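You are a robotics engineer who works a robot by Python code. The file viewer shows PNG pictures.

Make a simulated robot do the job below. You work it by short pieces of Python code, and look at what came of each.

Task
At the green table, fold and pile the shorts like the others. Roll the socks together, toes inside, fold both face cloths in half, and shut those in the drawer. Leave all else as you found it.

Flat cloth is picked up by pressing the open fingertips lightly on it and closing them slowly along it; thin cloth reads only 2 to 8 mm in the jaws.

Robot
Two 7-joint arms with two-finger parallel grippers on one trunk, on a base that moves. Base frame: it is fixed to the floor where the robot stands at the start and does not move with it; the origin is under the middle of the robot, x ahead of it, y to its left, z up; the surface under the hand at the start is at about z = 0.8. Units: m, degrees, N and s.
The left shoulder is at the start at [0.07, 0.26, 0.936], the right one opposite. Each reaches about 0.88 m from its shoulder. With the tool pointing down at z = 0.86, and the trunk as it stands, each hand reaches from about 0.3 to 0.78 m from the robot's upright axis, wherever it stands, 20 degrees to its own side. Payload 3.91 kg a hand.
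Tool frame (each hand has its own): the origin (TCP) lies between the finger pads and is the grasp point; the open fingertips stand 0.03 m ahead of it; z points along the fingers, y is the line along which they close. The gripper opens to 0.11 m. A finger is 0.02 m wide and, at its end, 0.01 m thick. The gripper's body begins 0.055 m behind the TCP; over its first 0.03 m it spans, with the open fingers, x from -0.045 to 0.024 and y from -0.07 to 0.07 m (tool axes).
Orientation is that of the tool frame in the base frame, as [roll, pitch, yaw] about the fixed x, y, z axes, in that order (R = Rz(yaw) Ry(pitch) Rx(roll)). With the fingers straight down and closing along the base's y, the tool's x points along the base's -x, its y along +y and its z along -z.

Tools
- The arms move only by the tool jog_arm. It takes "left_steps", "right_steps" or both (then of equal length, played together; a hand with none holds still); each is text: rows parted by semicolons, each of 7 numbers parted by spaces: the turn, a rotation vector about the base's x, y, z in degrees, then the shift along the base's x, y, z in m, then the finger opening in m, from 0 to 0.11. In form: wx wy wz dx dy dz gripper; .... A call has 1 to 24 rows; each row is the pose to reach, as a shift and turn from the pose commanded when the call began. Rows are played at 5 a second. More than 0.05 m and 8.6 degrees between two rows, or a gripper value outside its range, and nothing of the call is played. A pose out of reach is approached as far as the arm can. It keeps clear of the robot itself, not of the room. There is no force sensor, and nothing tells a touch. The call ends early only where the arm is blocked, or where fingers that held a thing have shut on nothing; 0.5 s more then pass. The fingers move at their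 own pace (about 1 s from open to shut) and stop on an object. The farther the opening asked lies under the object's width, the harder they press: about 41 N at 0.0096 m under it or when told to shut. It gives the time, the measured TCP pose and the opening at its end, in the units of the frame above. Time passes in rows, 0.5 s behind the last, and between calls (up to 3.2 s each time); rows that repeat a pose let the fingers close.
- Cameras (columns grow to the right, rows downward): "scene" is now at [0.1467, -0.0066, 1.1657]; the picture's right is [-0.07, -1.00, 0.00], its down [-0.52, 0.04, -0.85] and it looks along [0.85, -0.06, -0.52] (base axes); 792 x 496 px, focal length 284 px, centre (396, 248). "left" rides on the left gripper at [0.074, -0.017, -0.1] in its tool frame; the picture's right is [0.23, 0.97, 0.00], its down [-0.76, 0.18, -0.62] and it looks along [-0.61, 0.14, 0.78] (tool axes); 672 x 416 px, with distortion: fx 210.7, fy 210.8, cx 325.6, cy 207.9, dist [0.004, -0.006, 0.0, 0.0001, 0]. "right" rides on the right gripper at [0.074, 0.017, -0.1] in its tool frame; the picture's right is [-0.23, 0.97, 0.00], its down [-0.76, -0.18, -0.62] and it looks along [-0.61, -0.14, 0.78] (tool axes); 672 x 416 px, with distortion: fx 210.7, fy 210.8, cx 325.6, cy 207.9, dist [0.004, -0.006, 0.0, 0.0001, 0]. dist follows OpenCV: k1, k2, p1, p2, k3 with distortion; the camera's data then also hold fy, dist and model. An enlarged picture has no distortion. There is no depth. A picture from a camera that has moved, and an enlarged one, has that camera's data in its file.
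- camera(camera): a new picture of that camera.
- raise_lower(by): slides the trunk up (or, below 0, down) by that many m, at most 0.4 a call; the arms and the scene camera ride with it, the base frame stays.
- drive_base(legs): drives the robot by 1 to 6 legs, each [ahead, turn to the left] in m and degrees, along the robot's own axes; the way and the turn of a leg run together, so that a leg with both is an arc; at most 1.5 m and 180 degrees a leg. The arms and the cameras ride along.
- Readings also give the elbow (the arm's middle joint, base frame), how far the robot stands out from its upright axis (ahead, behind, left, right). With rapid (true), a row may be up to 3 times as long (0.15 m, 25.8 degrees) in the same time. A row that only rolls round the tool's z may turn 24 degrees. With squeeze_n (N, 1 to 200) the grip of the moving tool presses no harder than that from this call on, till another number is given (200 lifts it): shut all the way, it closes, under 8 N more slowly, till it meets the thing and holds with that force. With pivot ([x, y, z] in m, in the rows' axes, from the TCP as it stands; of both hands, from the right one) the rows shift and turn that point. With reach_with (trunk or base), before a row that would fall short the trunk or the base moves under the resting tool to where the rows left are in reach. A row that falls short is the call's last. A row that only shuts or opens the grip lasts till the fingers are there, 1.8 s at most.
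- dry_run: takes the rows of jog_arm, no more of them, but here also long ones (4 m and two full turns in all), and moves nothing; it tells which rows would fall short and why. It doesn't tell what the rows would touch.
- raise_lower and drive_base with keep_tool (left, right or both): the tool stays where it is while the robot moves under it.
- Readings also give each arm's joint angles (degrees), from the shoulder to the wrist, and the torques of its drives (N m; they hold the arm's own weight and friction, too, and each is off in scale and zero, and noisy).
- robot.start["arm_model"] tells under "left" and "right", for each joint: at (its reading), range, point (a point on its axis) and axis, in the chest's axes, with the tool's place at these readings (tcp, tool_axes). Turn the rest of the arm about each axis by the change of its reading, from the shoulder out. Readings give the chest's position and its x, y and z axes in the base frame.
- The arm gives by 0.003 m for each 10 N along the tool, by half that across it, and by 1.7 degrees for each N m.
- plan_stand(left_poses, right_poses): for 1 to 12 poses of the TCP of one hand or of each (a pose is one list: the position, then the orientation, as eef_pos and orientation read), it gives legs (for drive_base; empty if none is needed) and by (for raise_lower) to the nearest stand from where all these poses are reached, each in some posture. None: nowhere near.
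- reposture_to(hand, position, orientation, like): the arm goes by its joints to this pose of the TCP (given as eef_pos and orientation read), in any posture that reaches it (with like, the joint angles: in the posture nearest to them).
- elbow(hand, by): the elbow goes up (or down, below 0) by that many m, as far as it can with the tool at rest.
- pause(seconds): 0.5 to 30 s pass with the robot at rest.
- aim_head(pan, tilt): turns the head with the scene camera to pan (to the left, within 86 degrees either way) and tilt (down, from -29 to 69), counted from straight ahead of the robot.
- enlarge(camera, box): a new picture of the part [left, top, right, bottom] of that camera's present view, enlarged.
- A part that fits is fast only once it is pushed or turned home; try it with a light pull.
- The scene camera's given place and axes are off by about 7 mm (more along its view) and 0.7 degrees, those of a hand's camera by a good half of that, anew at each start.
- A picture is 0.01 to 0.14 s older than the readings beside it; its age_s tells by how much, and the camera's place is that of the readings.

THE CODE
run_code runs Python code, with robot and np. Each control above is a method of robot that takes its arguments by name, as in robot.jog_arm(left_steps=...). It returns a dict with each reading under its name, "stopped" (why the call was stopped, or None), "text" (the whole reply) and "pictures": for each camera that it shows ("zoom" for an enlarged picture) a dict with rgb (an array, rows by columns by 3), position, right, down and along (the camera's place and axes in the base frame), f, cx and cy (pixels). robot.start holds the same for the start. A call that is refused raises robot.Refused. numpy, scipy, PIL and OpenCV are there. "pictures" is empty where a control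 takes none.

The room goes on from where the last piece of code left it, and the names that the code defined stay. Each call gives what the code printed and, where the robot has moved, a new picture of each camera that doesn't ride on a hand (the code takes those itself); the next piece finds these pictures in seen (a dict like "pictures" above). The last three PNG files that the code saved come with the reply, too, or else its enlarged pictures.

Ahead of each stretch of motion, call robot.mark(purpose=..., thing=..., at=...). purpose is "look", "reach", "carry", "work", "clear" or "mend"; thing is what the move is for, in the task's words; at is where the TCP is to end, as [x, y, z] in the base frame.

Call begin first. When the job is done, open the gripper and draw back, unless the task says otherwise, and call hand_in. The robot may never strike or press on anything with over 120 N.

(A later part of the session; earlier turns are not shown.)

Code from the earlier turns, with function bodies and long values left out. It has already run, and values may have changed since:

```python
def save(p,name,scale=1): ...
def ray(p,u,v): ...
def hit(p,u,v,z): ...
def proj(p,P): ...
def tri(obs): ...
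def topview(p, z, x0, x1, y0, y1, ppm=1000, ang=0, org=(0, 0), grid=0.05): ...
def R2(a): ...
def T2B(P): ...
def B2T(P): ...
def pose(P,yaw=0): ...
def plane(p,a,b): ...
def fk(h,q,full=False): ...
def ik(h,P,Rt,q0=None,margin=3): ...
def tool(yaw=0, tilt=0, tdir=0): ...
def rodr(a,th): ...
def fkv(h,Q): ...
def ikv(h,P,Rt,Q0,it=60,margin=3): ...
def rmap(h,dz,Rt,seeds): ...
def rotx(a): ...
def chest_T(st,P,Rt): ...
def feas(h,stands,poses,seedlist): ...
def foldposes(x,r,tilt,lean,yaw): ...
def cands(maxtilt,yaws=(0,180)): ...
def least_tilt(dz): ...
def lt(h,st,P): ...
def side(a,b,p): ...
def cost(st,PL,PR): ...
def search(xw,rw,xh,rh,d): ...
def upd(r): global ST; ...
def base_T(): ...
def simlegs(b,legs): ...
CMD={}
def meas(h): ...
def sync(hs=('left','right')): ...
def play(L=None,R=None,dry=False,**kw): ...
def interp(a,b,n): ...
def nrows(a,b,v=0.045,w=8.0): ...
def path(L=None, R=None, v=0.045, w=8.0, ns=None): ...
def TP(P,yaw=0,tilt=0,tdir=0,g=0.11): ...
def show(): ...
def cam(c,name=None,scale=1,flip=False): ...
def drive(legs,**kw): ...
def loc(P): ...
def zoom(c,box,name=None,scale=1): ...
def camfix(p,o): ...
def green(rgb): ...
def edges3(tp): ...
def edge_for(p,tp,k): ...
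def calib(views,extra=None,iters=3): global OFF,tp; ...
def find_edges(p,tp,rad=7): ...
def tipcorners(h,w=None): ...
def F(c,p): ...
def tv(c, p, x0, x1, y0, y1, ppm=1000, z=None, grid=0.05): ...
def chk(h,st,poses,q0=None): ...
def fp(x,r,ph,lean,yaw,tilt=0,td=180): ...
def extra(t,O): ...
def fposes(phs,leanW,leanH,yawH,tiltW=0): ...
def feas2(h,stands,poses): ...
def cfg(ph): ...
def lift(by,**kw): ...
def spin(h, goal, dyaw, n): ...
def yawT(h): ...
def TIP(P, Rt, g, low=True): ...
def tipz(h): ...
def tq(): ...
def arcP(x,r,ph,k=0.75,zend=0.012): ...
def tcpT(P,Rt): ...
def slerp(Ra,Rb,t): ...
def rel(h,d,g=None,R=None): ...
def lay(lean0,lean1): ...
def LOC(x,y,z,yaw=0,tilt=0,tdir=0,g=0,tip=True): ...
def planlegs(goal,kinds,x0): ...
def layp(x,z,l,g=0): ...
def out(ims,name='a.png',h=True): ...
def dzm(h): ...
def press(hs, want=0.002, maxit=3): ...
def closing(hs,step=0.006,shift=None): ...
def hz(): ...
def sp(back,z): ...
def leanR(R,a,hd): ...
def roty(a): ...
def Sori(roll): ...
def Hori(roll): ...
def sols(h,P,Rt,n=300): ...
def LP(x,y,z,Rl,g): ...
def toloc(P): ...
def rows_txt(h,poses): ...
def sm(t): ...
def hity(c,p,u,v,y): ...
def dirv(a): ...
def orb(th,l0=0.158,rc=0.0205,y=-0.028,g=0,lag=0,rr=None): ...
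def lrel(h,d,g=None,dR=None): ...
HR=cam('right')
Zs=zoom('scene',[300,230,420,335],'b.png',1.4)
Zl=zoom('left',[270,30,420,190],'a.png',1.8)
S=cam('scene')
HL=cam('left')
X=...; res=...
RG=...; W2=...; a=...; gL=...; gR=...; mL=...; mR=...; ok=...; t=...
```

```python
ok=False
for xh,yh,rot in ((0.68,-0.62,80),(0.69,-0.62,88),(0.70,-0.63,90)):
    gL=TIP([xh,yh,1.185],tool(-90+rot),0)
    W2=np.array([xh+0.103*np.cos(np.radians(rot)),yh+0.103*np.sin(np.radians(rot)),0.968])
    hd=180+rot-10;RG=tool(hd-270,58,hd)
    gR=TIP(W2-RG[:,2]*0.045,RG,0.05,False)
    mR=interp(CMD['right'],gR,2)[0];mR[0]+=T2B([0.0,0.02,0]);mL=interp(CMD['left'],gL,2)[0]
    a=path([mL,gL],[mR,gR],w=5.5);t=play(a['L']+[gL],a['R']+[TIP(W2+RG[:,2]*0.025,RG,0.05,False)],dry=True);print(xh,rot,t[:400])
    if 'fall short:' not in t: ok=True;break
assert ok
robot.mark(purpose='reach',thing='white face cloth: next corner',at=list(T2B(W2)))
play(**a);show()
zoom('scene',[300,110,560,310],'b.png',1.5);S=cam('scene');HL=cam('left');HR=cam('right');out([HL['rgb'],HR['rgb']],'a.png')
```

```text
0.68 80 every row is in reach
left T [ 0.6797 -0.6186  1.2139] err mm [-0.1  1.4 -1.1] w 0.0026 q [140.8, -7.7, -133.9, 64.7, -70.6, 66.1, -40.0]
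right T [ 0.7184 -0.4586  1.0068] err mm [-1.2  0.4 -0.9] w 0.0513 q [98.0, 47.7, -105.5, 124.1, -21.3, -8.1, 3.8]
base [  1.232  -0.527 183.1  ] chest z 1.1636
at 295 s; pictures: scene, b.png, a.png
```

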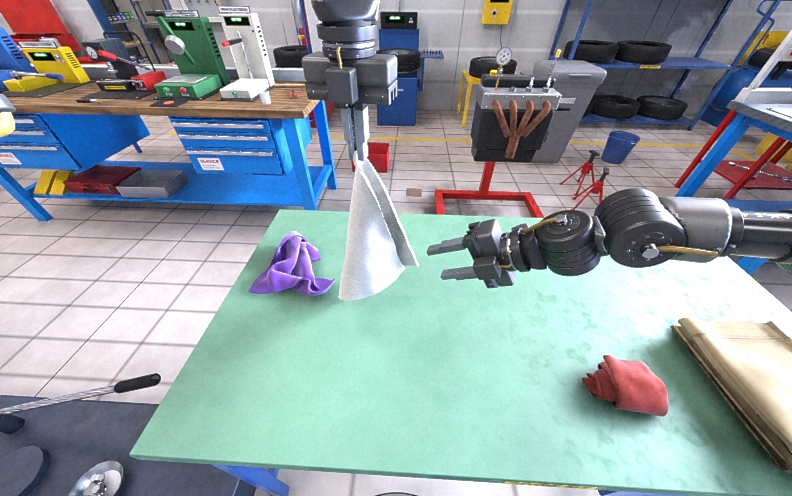

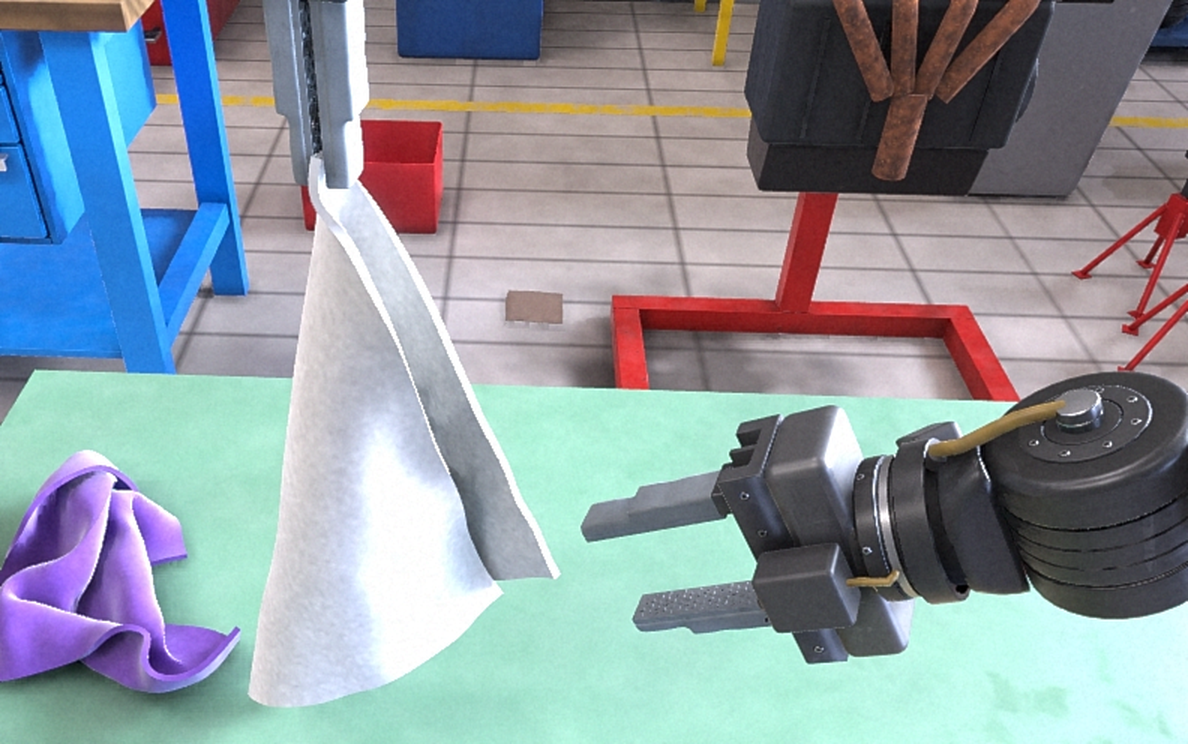

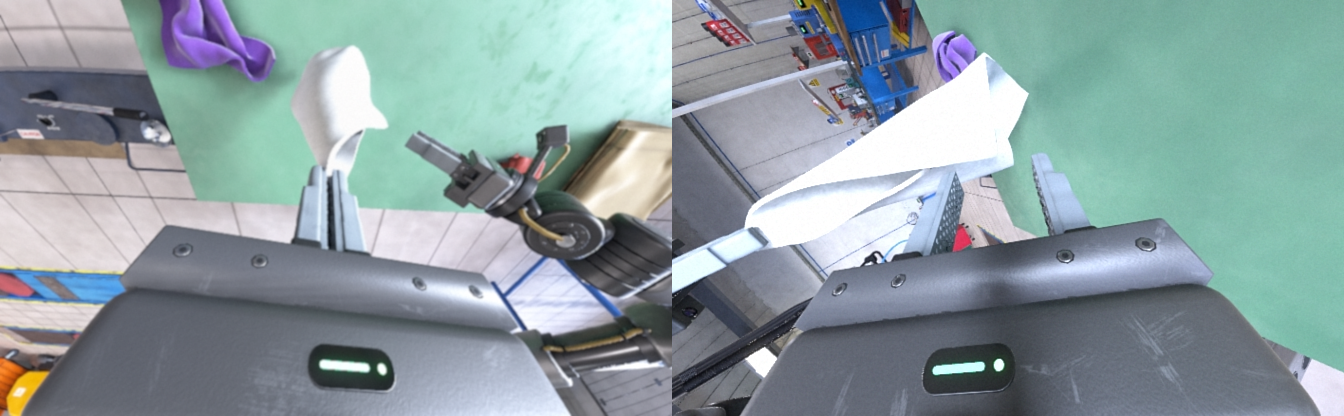

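```python
X,res=tri([(F('scene',S),416,265.5),(F('left',HL),387,126)]);print('W2',B2T(X).round(3),res)
hd=252;RG=tool(hd-360,58,hd);W2=B2T(X)
gR=TIP(W2-RG[:,2]*0.035+[0,0,0.01],RG,0.05,False)
a=path(R=[gR],w=18);t=play(**a,dry=True);print(t)
assert 'fall short:' not in t
play(**a,rapid=True);show()
Zs=zoom('scene',[340,200,480,310],'b.png',1.3);S=cam('scene');HL=cam('left');HR=cam('right');out([HL['rgb'],HR['rgb']],'a.png')
```

```text
W2 [ 0.702 -0.52   0.974] [0.0007 0.0007]
every row is in reach
left T [ 0.68   -0.6189  1.2139] err mm [ 0.1  1.1 -1.1] w 0.0026 q [140.7, -7.5, -133.6, 64.8, -70.7, 65.7, -39.9]
right T [ 0.7182 -0.4681  1.0184] err mm [-1.3  0.1 -0.4] w 0.0513 q [96.6, 46.8, -101.0, 123.0, -24.7, -5.7, 94.3]
base [  1.232  -0.527 183.1  ] chest z 1.1648
at 299 s; pictures: scene, b.png, a.png
```

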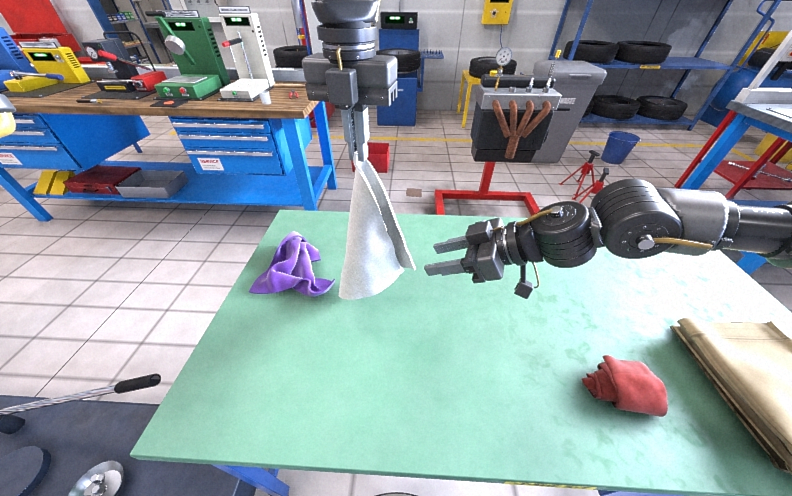

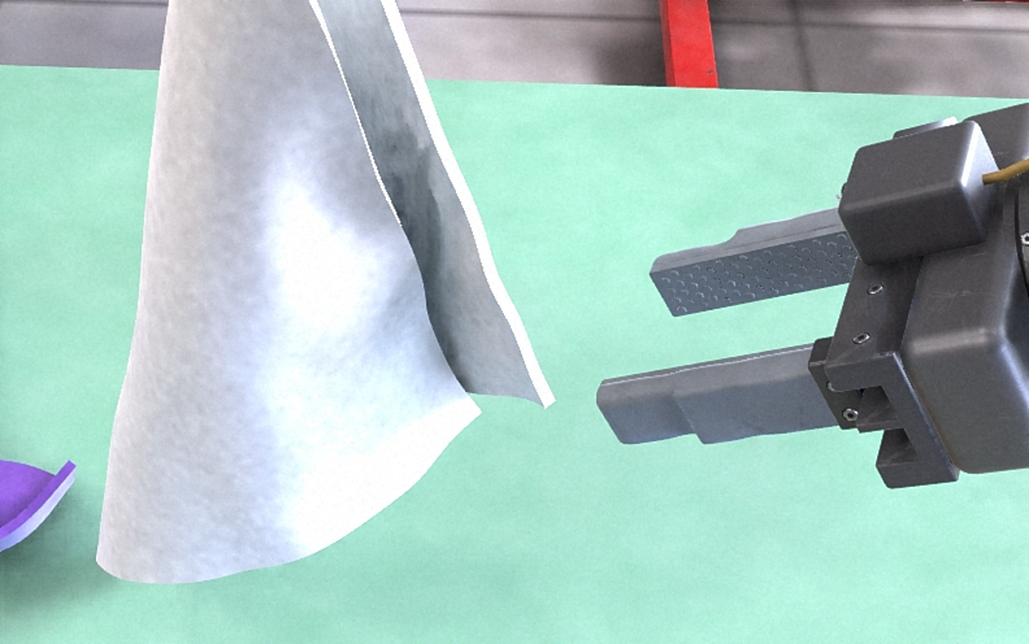

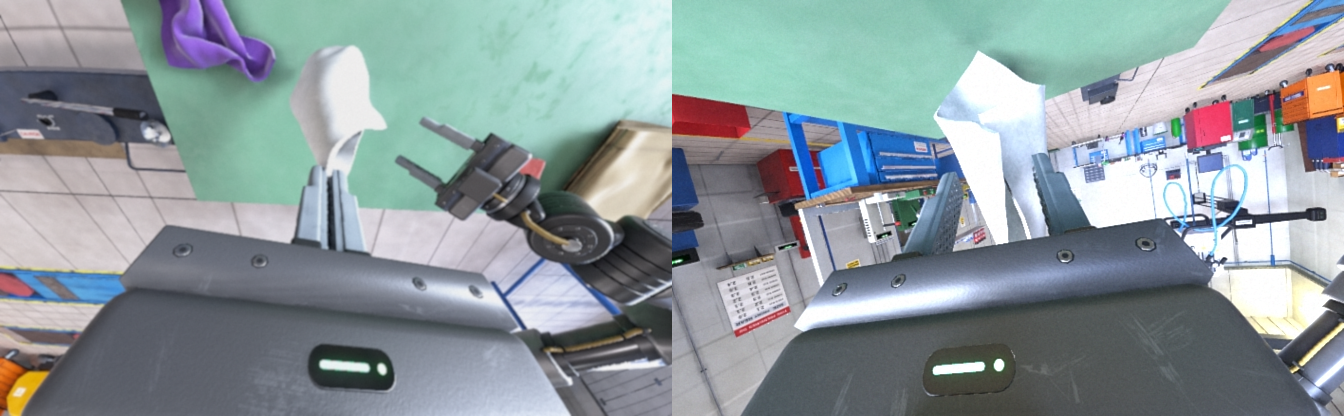

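```python
Zr=zoom('right',[240,40,420,220],'a.png',2);Zs=zoom('scene',[370,230,450,290],'b.png',1.2);Zl=zoom('left',[320,70,460,180])
S=cam('scene');HL=cam('left')
X,res=tri([(F('scene',S),415,268.5),(F('left',HL),387,126)]);print('W2',B2T(X).round(3),res,proj(F('right',Zr),X)*2)
r=ray(F('scene',S),404.5,269.5)
for t in (0.40,0.45,0.48,0.5,0.52,0.55,0.6):
    P=F('scene',S)['position']+t*r;print(t,B2T(P).round(3),(proj(F('right',Zr),P)*2).round())
```

```text
W2 [ 0.704 -0.52   0.969] [0.0008 0.0008] [645.99222146 439.93501721]
0.4 [ 0.819 -0.541  1.088] [1506. 1007.]
0.45 [ 0.785 -0.542  1.051] [1222.  807.]
0.48 [ 0.764 -0.542  1.029] [1070.  701.]
0.5 [ 0.751 -0.542  1.015] [975. 635.]
0.52 [ 0.737 -0.542  1.   ] [885. 572.]
0.55 [ 0.717 -0.542  0.978] [759. 483.]
0.6 [ 0.682 -0.542  0.942] [567. 349.]
at 299 s; pictures: a.png, b.png
```

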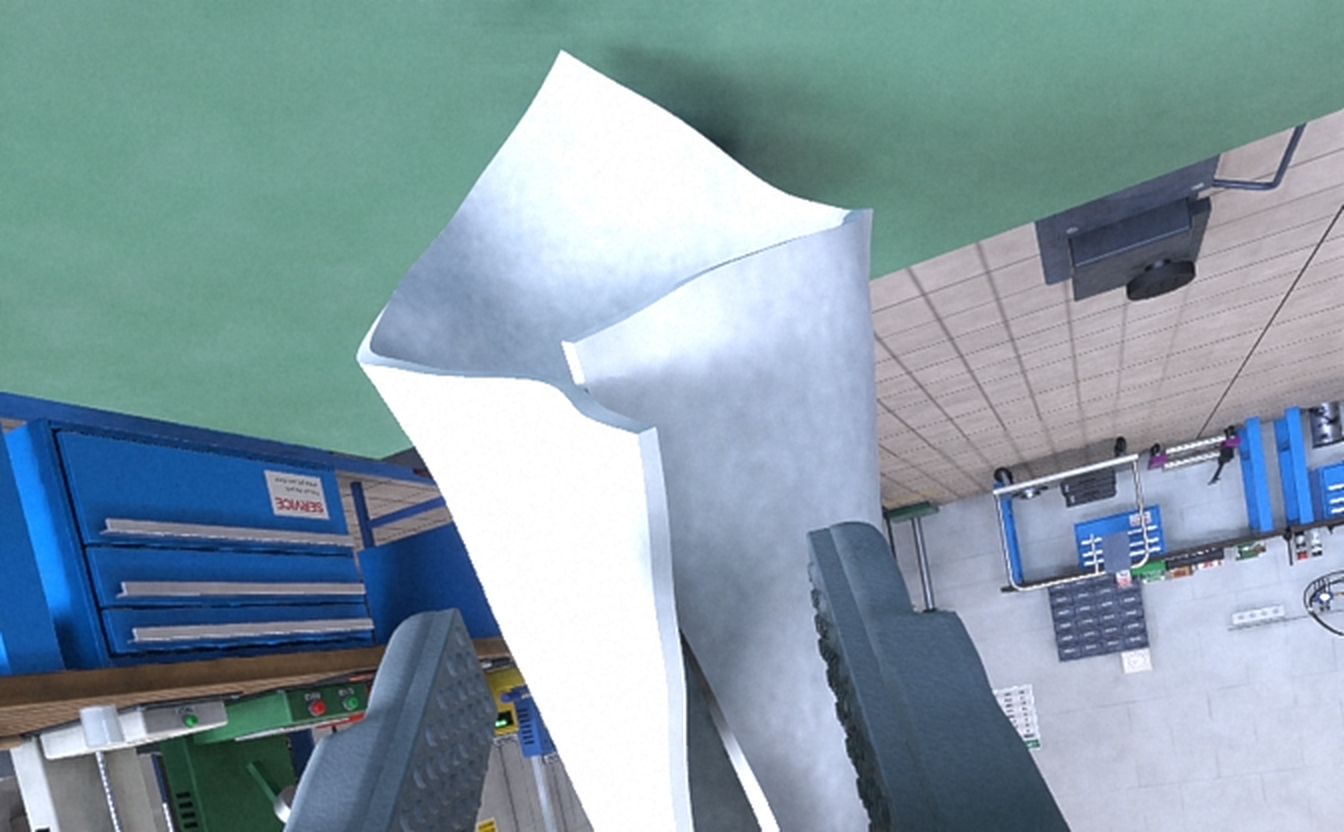

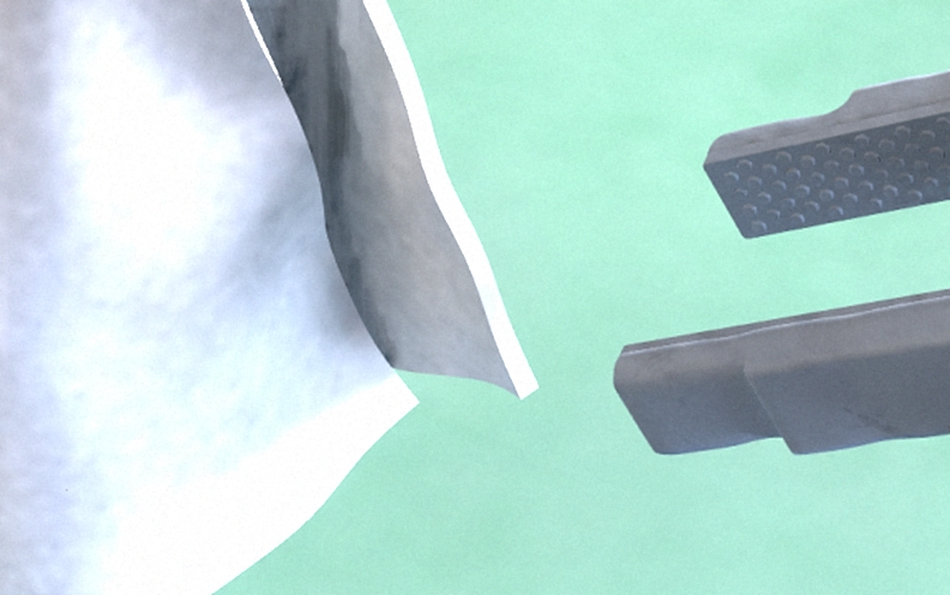

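```python
W2=B2T(X);tip=W2-0.016*RG[:,0]+0.020*RG[:,2]+[-0.003,0,0]
a=path(R=[TIP(tip,RG,0.045,False)],v=0.015)
a['R']+=[TIP(tip,RG,g,False) for g in (0.035,0.025,0.016,0,0,0)]
play(**a);show()
out([zoom('right',[240,60,420,230])['rgb'],zoom('scene',[360,220,460,290])['rgb']])
```

```text
left T [ 0.68   -0.619   1.2141] err mm [ 0.1  1.  -0.9] w 0.0026 q [140.8, -7.6, -133.9, 64.7, -70.7, 66.0, -40.1]
right T [ 0.7001 -0.5201  0.9872] err mm [-1.   0.5 -1.1] w 0.0027 q [92.5, 37.7, -101.8, 116.3, -22.0, -9.2, 92.7]
base [  1.232  -0.527 183.1  ] chest z 1.1638
at 303 s; pictures: scene, a.png
```

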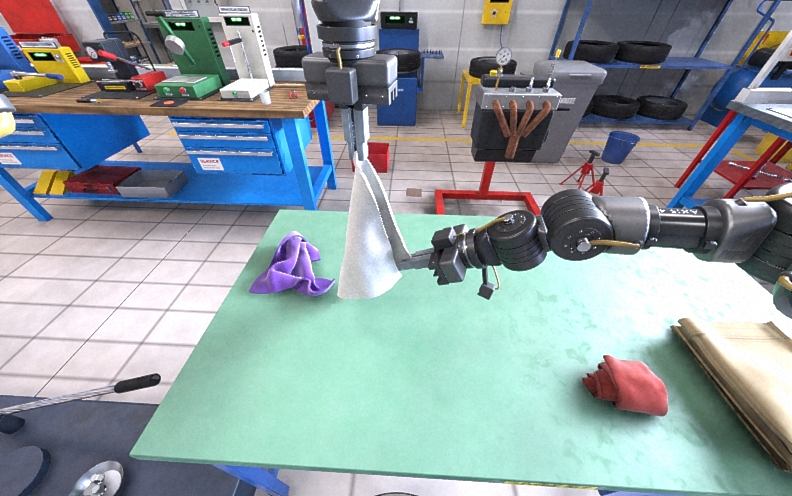

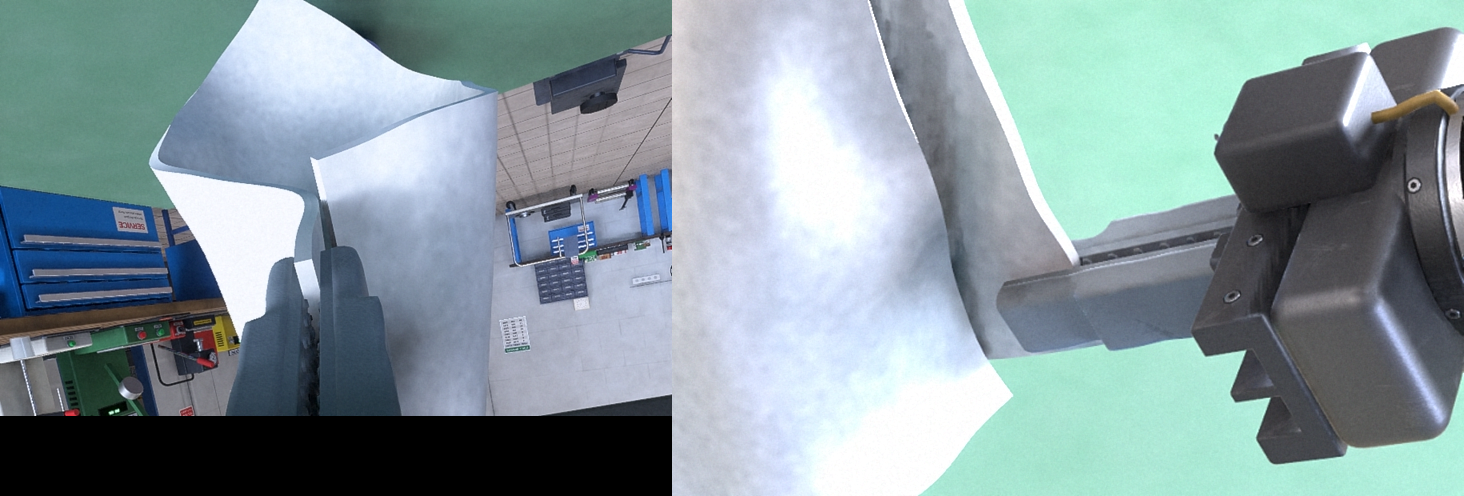

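```python
def tipT(h): P,R,_=CMD[h];return B2T(P+R[:,2]*0.03)
def both(x,z,lean=0,yc=-0.435,sep=0.245,g=0,yaw=0):
    d=R2(yaw)@[0,sep/2,0]
    return TIP(np.array([x,yc,z])-d,tool(-90+yaw,lean,180+yaw),g,False),TIP(np.array([x,yc,z])+d,tool(-90+yaw,lean,180+yaw),g,False)
gL,gR=both(0.745,1.10,sep=0.235)
n=18;Lr=interp(CMD['left'],gL,n);Rr=interp(CMD['right'],gR,n)
tl0,tr0=tipT('left'),tipT('right');v0=tr0-tl0;v1=np.array([0,0.235,0])
for i in range(n):
    t=(i+1)/n;tl=B2T(Lr[i][0]+Lr[i][1][:,2]*0.03);v=v0*(1-t)+v1*t;v*=(np.linalg.norm(v0)*(1-t)+0.235*t)/np.linalg.norm(v)
    Rr[i][0]=T2B(tl+v)-Rr[i][1][:,2]*0.03
t=play(Lr,Rr,dry=True);print(t)
assert 'fall short:' not in t
robot.mark(purpose='work',thing='white face cloth: spread by two corners',at=list(gR[0]))
play(Lr,Rr);show()
zoom('scene',[330,130,610,380],'b.png',1.6);out([cam('left')['rgb'],cam('right')['rgb']],'a.png')
```

```text
every row is in reach
left T [ 0.7447 -0.5512  1.1291] err mm [-0.2  1.3 -0.9] w 0.0026 q [141.6, -5.7, -126.3, 90.5, -46.0, 51.0, -83.1]
right T [ 0.7441 -0.3169  1.1298] err mm [-0.8  0.7 -0.2] w 0.0027 q [139.5, 28.4, -120.9, 109.0, -72.4, 38.6, 78.0]
base [  1.232  -0.527 183.1  ] chest z 1.1639
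at 310 s; pictures: scene, b.png, a.png
```

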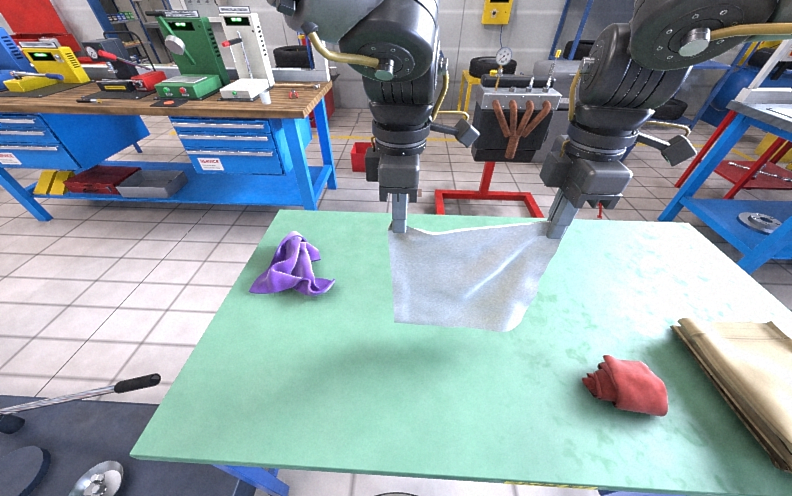

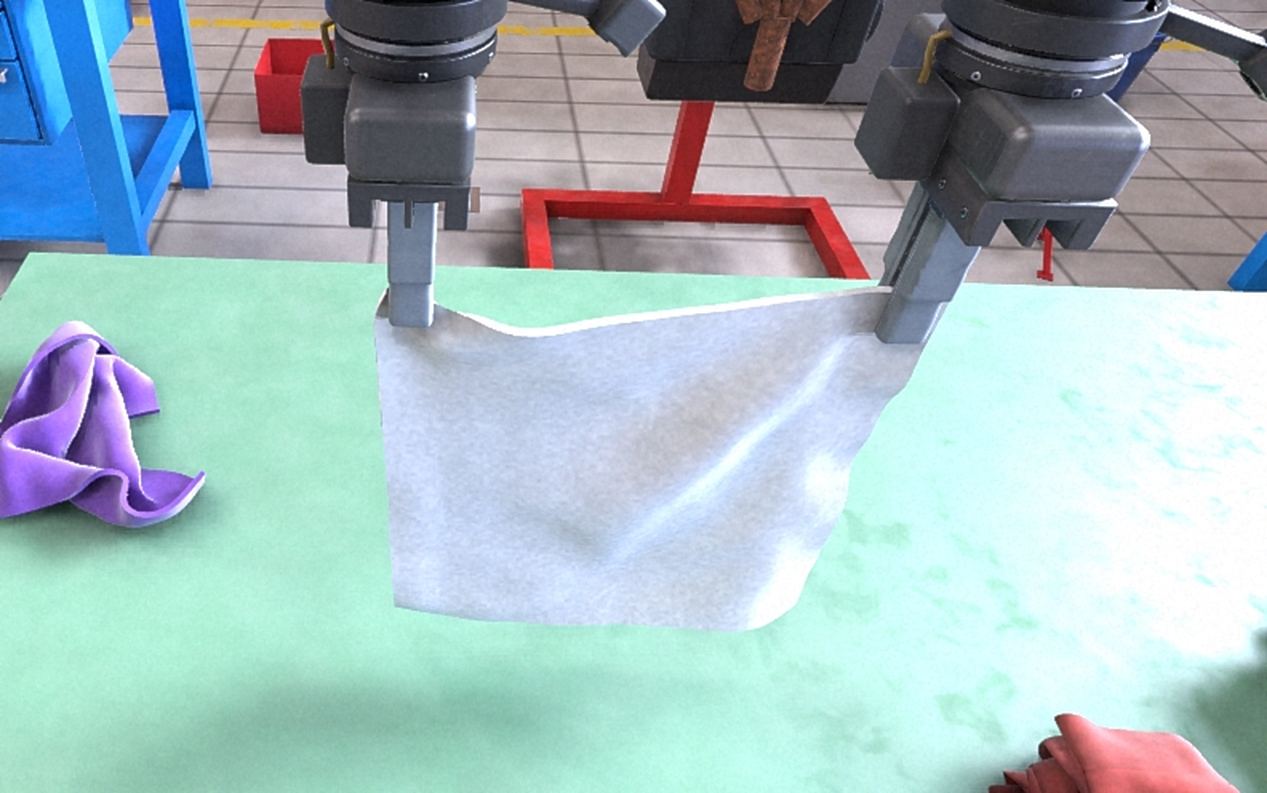

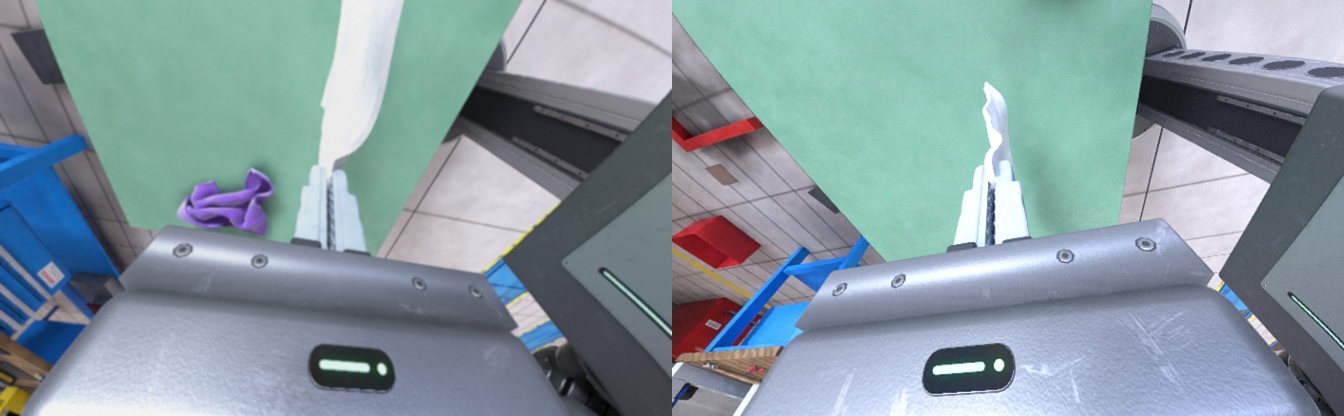

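```python
S=cam('scene');HL=cam('left');HR=cam('right')
X,res=tri([(F('scene',S),394,321),(F('left',HL),322,107)]);print('bottom left',B2T(X).round(3),res)
X,res=tri([(F('scene',S),519,325),(F('right',HR),314,83)]);print('bottom right',B2T(X).round(3),res)
def hitx(c,p,u,v,x):
    p=F(c,p);o=B2T(p['position']);d=B2T(ray(p,u,v));return (o+d*(x-o[0])/d[0]).round(3)
print(hitx('scene',S,394,321,0.745),hitx('scene',S,505,331,0.745))
K=[(0.765,1.085,0),(0.745,1.06,0),(0.705,1.025,2),(0.66,0.985,7),(0.62,0.955,12),(0.595,0.94,16)]
W=[both(*k,sep=0.243) for k in K];a=path([w[0] for w in W],[w[1] for w in W],v=0.018);t=play(**a,dry=True);print(t)
assert 'fall short:' not in t
robot.mark(purpose='work',thing='white face cloth: lay out and fold in half',at=list(W[-1][1][0]))
play(**a);show()
Zs=zoom('scene',[340,200,600,380],'b.png',1.6);HL=cam('left');HR=cam('right');out([HL['rgb'],HR['rgb']],'a.png')
```

```text
bottom left [ 0.742 -0.563  0.838] [0.0018 0.0018]
bottom right [ 0.736 -0.29   0.839] [0.0018 0.0018]
[ 0.745 -0.561  0.842] [ 0.745 -0.317  0.824]
every row is in reach
left T [ 0.6032 -0.5556  0.9683] err mm [ 0.1  0.9 -0.5] w 0.0026 q [113.7, -8.3, -125.6, 71.8, -55.7, 18.3, -99.5]
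right T [ 0.6023 -0.3137  0.9676] err mm [-1.  -0.1 -1.2] w 0.0027 q [115.8, 26.3, -124.9, 94.3, -59.9, 6.4, 70.2]
base [  1.232  -0.527 183.1  ] chest z 1.164
at 317 s; pictures: scene, b.png, a.png
```

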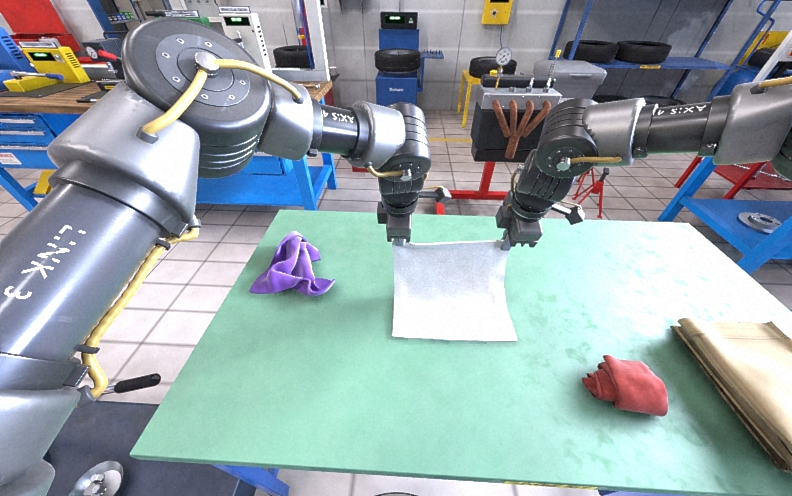

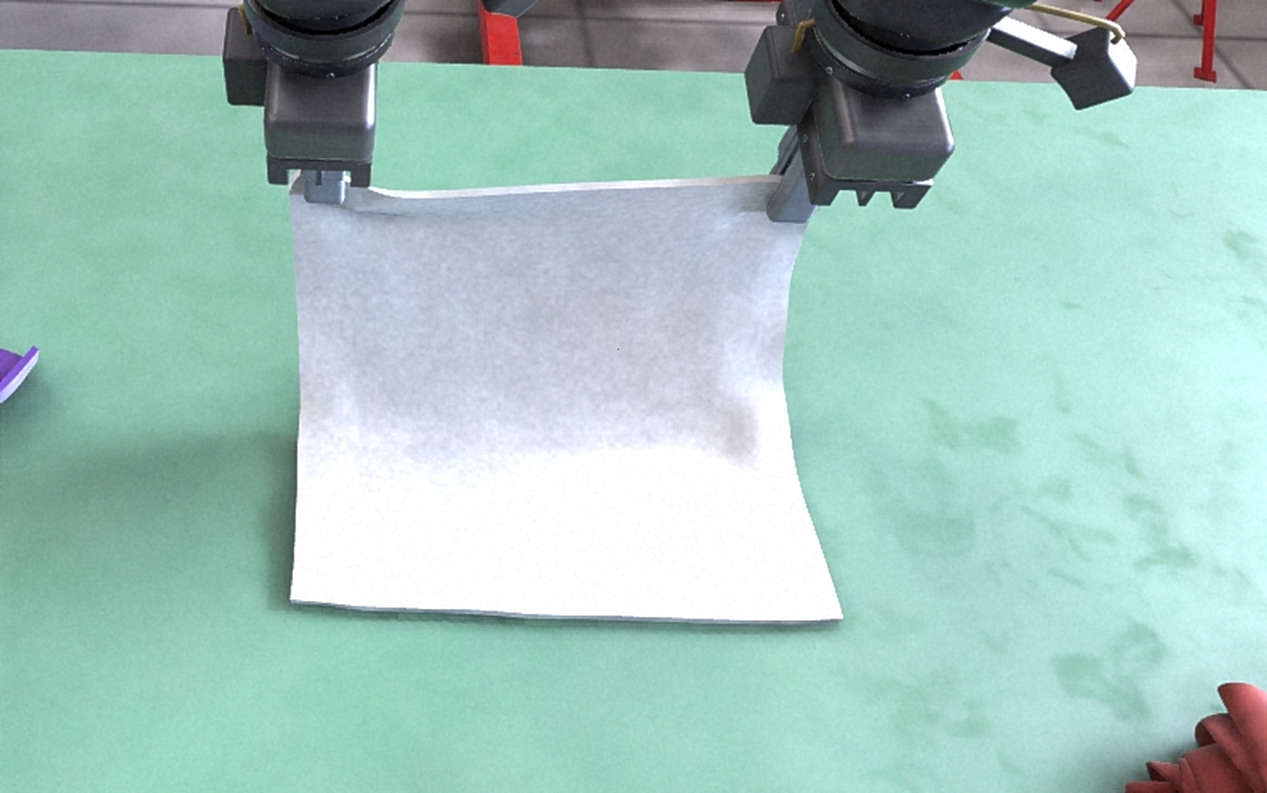

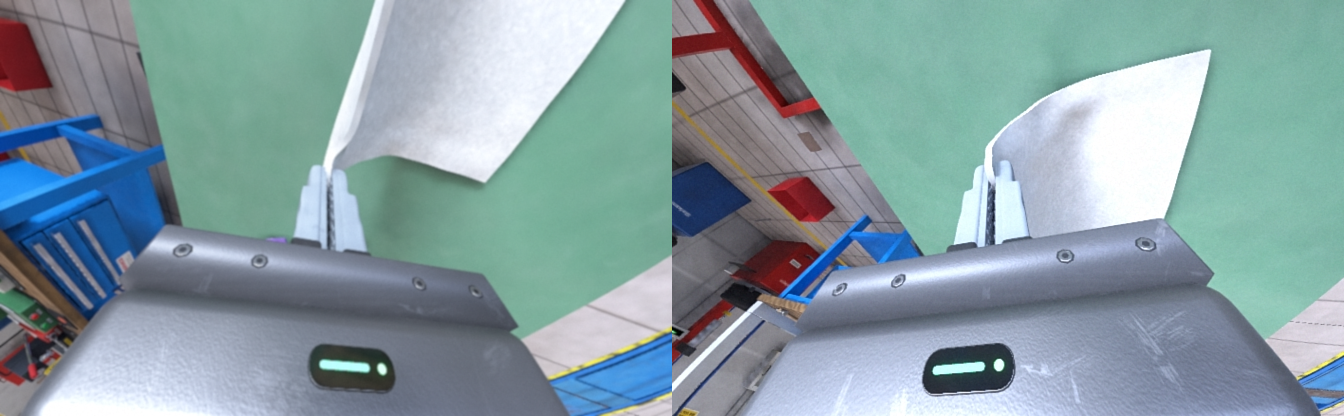

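```python
def hitT(c,p,u,v,z): return B2T(hit(F(c,p),u,v,z))
bl=(hitT('left',HL,484,182,0.804)+hitT('scene',Zs,291/1.6,601/1.6,0.804))/2;br=(hitT('right',HR,538,50,0.804)+hitT('scene',Zs,842/1.6,620/1.6,0.804))/2
print(hitT('left',HL,484,182,0.804),hitT('scene',Zs,291/1.6,601/1.6,0.804),hitT('right',HR,538,50,0.804),hitT('scene',Zs,842/1.6,620/1.6,0.804))
def foldback(bl,br,dl,dr,sep,K):
    e=(br-bl)[:2];e/=np.linalg.norm(e);n=np.array([e[1],-e[0]]);yaw=np.degrees(np.arctan2(-e[0],e[1]));c=(bl+br)[:2]/2
    tl=c+e*(dl[1]-dr[1])/2-e*sep/2-n*dl[0];tr=tl+e*sep+n*(dl[0]-dr[0])
    return [(TIP([*(tl-n*b),z],tool(-90+yaw,l,180+yaw),0,False),TIP([*(tr-n*b),z],tool(-90+yaw,l,180+yaw),0,False)) for b,z,l in K]
W=foldback(bl,br,(0.011,0.014),(0.016,0.017),0.243,[(0.095,0.93,22),(0.05,0.90,32),(0.018,0.862,40),(0.004,0.832,44)])
a=path([w[0] for w in W],[w[1] for w in W],v=0.016);t=play(**a,dry=True);print(t)
assert 'fall short:' not in t
play(**a);show()
HL=cam('left');HR=cam('right');out([HL['rgb'],HR['rgb']],'a.png')
out([tv('left',HL,0.58,0.82,-0.64,-0.42,ppm=2400,z=0.804,grid=0.02),tv('right',HR,0.58,0.82,-0.44,-0.22,ppm=2400,z=0.804,grid=0.02)],'b.png')
```

```text
[ 0.75767817 -0.56433385  0.804     ] [ 0.76003784 -0.56371599  0.804     ] [ 0.75301585 -0.28819087  0.804     ] [ 0.75518234 -0.28665704  0.804     ]
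every row is in reach
left T [ 0.764  -0.5483  0.8524] err mm [-0.3  0.4 -1.2] w 0.0026 q [104.1, -22.1, -130.7, 115.2, -75.2, -38.0, -39.6]
right T [ 0.7546 -0.3058  0.8524] err mm [-0.7  0.1 -1.2] w 0.0027 q [101.4, 14.7, -142.9, 137.7, -75.4, -64.4, 132.6]
base [  1.232  -0.527 183.1  ] chest z 1.1639
at 320 s; pictures: scene, a.png, b.png
```

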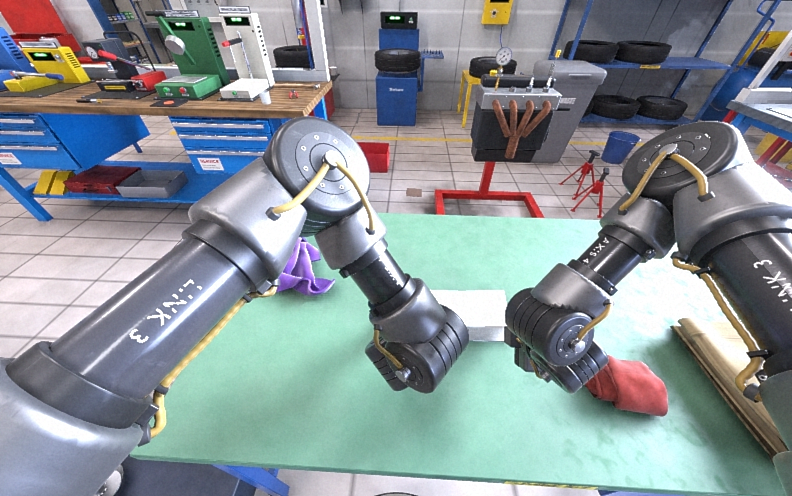

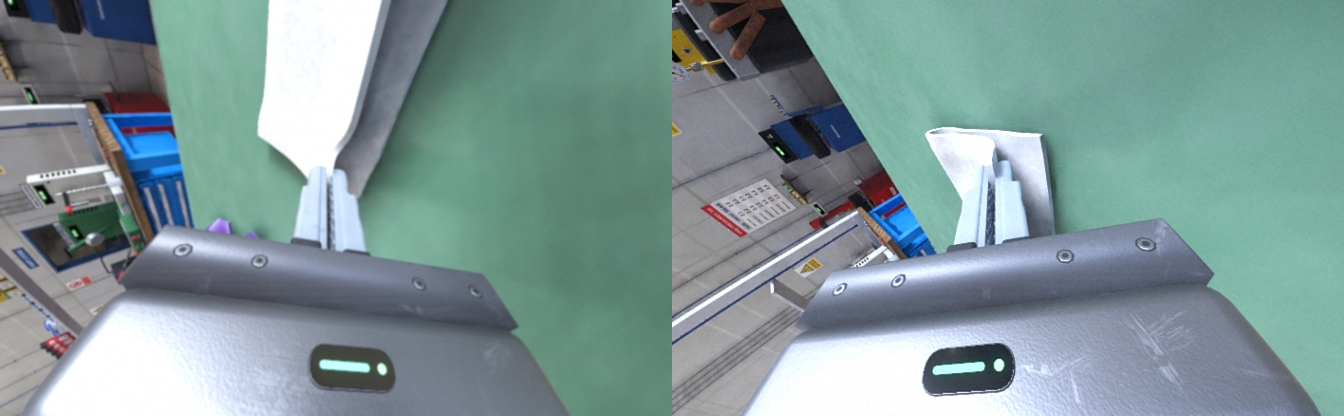

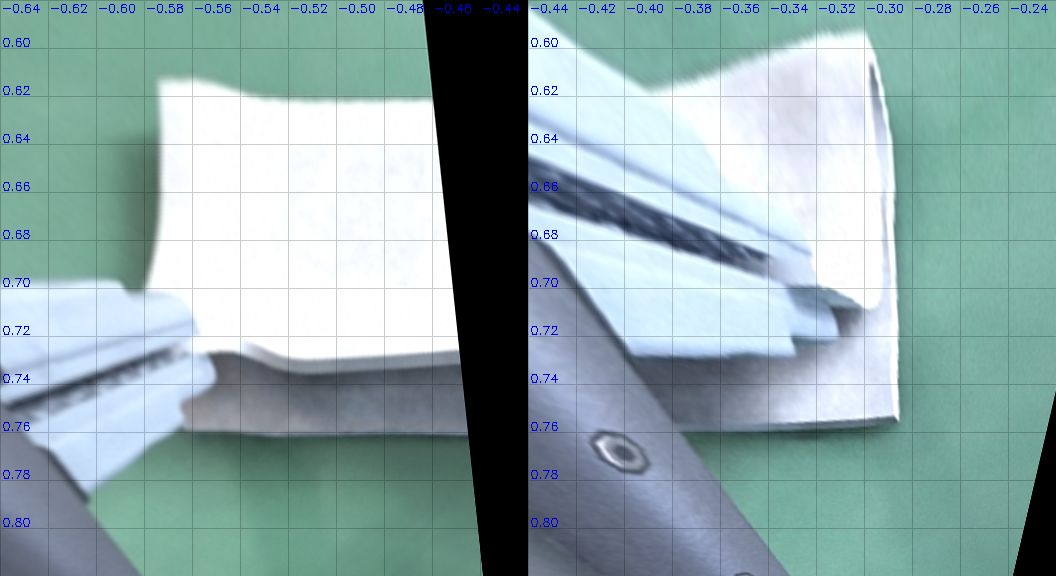

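```python
import inspect
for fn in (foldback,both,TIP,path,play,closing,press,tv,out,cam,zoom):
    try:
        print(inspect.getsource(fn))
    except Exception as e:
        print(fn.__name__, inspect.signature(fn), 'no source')
show()
a=cam('scene','Wa'); l=cam('left','Wl'); r=cam('right','Wr')
```

```text
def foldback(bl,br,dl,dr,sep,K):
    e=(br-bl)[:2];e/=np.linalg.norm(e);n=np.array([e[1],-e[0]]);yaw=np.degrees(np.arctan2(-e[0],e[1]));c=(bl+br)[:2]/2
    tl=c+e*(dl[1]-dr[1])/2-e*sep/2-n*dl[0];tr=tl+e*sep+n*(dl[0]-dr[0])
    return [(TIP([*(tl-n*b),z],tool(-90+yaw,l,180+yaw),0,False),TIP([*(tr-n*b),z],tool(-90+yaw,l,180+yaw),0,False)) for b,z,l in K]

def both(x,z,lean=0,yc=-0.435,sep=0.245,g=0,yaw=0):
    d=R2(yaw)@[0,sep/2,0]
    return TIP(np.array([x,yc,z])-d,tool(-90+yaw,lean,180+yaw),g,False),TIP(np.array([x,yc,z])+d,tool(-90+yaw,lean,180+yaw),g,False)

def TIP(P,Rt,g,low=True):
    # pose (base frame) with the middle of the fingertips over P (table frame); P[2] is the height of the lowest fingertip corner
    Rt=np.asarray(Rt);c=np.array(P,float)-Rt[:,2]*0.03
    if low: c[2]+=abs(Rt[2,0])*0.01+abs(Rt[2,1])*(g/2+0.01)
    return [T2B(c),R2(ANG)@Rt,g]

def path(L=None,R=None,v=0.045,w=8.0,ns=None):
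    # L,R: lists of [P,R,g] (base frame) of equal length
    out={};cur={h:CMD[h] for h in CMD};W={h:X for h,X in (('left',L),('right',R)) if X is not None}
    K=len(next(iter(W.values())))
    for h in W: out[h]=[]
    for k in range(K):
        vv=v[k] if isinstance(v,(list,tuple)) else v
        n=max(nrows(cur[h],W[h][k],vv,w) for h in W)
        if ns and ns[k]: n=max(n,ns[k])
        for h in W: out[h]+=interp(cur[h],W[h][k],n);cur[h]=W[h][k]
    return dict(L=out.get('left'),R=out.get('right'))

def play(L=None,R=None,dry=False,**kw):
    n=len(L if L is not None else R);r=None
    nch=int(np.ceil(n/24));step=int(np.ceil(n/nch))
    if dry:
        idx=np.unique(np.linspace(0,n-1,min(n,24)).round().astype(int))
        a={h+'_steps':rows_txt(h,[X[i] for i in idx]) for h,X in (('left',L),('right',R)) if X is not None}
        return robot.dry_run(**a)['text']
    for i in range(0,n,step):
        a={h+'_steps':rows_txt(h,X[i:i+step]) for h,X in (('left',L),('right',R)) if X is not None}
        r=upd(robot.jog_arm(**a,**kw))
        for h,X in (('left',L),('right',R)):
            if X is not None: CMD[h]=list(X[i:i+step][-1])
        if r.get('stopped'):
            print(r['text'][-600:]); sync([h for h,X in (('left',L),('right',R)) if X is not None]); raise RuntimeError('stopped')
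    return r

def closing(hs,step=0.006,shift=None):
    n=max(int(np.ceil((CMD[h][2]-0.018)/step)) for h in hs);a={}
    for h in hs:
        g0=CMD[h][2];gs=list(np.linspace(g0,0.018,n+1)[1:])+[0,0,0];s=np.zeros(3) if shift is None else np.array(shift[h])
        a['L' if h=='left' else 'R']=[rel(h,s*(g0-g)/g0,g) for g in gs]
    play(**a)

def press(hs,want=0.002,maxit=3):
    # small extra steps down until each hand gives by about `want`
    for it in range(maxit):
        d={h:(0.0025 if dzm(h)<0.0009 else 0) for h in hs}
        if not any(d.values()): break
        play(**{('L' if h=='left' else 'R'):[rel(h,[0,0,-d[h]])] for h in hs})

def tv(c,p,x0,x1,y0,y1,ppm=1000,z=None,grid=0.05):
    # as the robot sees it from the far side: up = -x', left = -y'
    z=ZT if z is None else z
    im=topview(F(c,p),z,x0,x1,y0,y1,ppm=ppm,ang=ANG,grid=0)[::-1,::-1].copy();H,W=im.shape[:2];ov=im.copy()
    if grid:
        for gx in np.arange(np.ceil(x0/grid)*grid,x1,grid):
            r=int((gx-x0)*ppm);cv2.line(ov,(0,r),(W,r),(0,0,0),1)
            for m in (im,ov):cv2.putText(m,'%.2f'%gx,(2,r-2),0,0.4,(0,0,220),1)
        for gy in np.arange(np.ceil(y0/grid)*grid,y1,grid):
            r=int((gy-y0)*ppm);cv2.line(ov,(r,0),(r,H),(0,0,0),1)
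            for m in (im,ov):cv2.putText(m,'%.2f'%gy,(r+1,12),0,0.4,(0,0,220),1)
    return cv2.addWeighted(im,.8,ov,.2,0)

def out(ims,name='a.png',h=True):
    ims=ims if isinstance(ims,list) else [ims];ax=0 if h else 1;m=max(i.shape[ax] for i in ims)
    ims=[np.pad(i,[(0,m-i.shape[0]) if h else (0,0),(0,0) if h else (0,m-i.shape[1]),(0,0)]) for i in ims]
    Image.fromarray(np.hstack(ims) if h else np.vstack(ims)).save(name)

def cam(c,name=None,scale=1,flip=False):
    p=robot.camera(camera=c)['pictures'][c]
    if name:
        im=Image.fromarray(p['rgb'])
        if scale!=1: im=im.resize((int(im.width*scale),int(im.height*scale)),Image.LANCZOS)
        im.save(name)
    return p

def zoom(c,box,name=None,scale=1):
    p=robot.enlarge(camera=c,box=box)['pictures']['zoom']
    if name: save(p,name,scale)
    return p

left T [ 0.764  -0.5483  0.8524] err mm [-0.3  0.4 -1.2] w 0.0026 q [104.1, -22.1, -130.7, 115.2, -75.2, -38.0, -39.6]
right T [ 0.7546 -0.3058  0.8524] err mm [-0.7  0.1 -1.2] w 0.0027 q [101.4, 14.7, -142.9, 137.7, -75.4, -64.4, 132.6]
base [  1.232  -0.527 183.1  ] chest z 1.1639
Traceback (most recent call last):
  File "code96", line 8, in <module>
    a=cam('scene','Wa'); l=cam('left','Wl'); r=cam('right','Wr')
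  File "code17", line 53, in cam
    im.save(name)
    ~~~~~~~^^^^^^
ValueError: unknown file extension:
at 320 s; pictures: none, as the robot has not moved
```

```python
a=cam('scene','Wa.png',1.5); l=cam('left'); r=cam('right')
out([l['rgb'],r['rgb']],'Wlr.png')
out(tv('scene',a,0.5,1.0,-0.75,-0.1,1400),'Wtv.png')
print(bl,br)
```

```text
[ 0.758858   -0.56402492  0.804     ] [ 0.7540991  -0.28742395  0.804     ]
at 320 s; pictures: Wa.png, Wlr.png, Wtv.png
```

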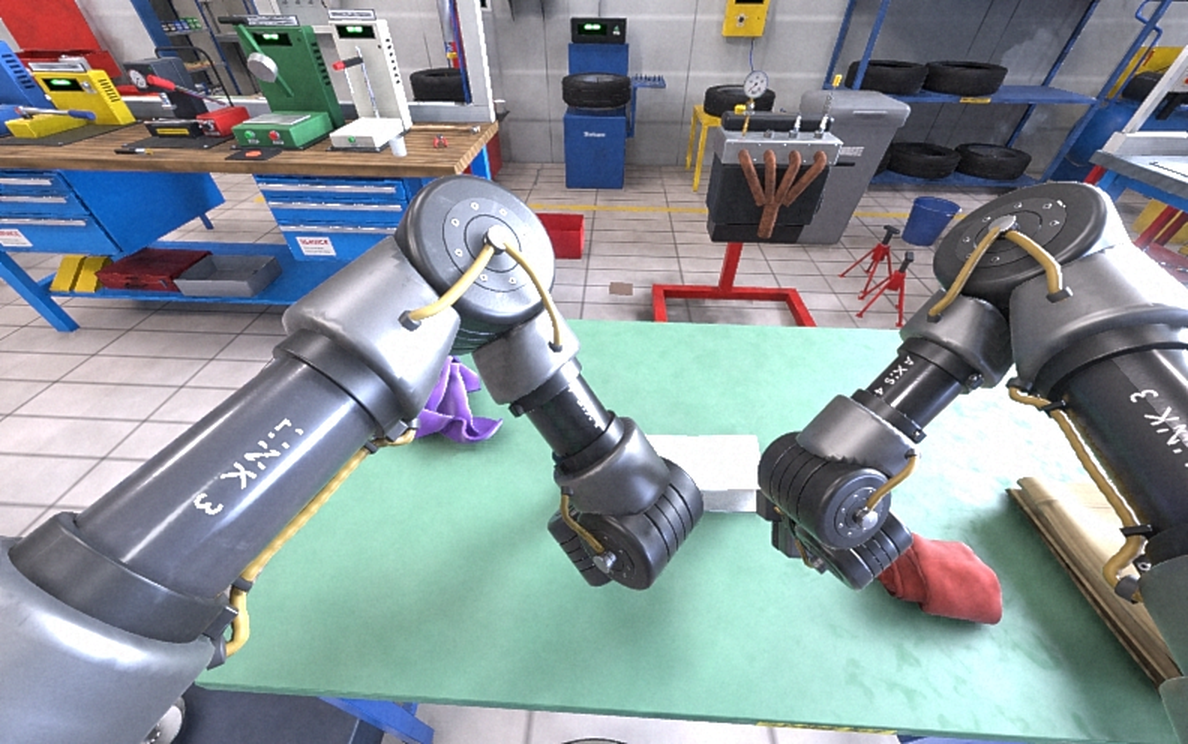

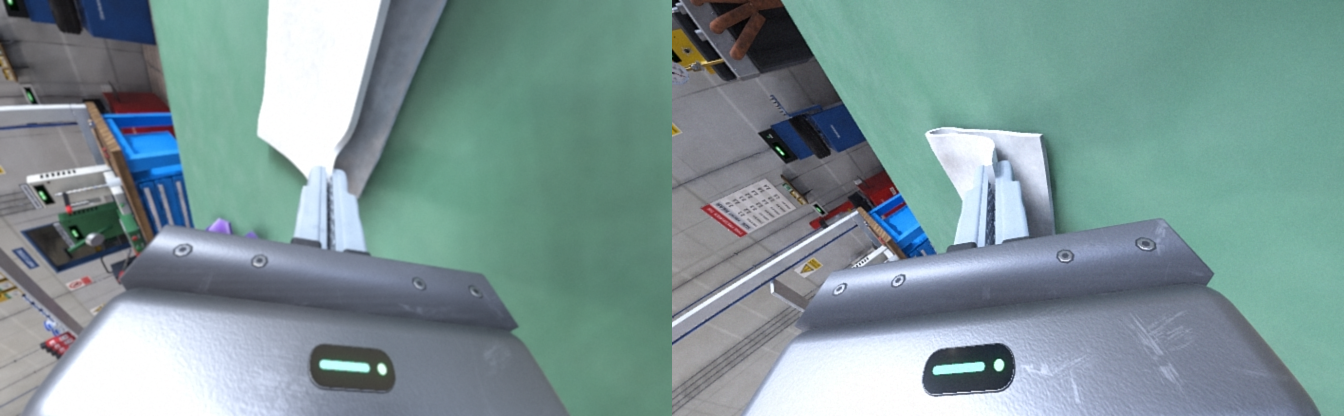

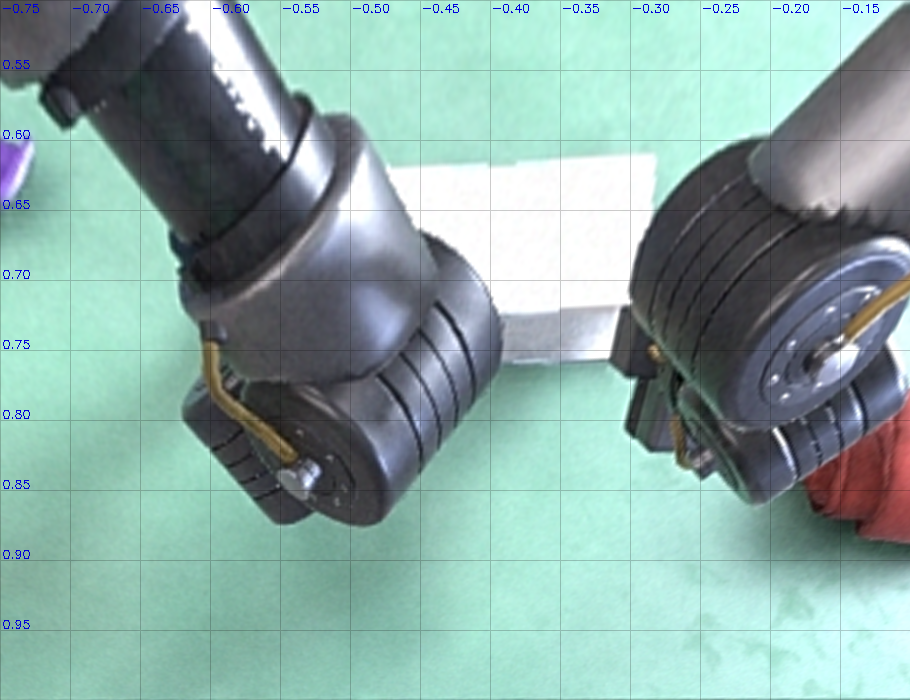

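```python
W=foldback(bl,br,(0.011,0.014),(0.016,0.017),0.243,[(0.001,0.817,42)])
A=path([W[0][0]],[W[0][1]])
print(play(dry=True,**A))
robot.mark(purpose='work',thing='white face cloth',at=list(map(float,W[0][1][0])))
play(**A);show()
l=cam('left'); r=cam('right')
out([l['rgb'],r['rgb']],'Wlr.png')
a=cam('scene');out(tv('scene',a,0.55,0.85,-0.65,-0.2,2000),'Wtv.png')
```

```text
every row is in reach
left T [ 0.766  -0.5477  0.8384] err mm [-0.6  0.9 -0.9] w 0.0026 q [102.2, -21.6, -131.2, 113.7, -73.8, -37.8, -41.4]
right T [ 0.7563 -0.3057  0.8382] err mm [-1.2  0.1 -1.1] w 0.0027 q [99.1, 18.7, -139.6, 135.9, -72.2, -63.1, 123.7]
base [  1.232  -0.527 183.1  ] chest z 1.1639
at 321 s; pictures: scene, Wlr.png, Wtv.png
```

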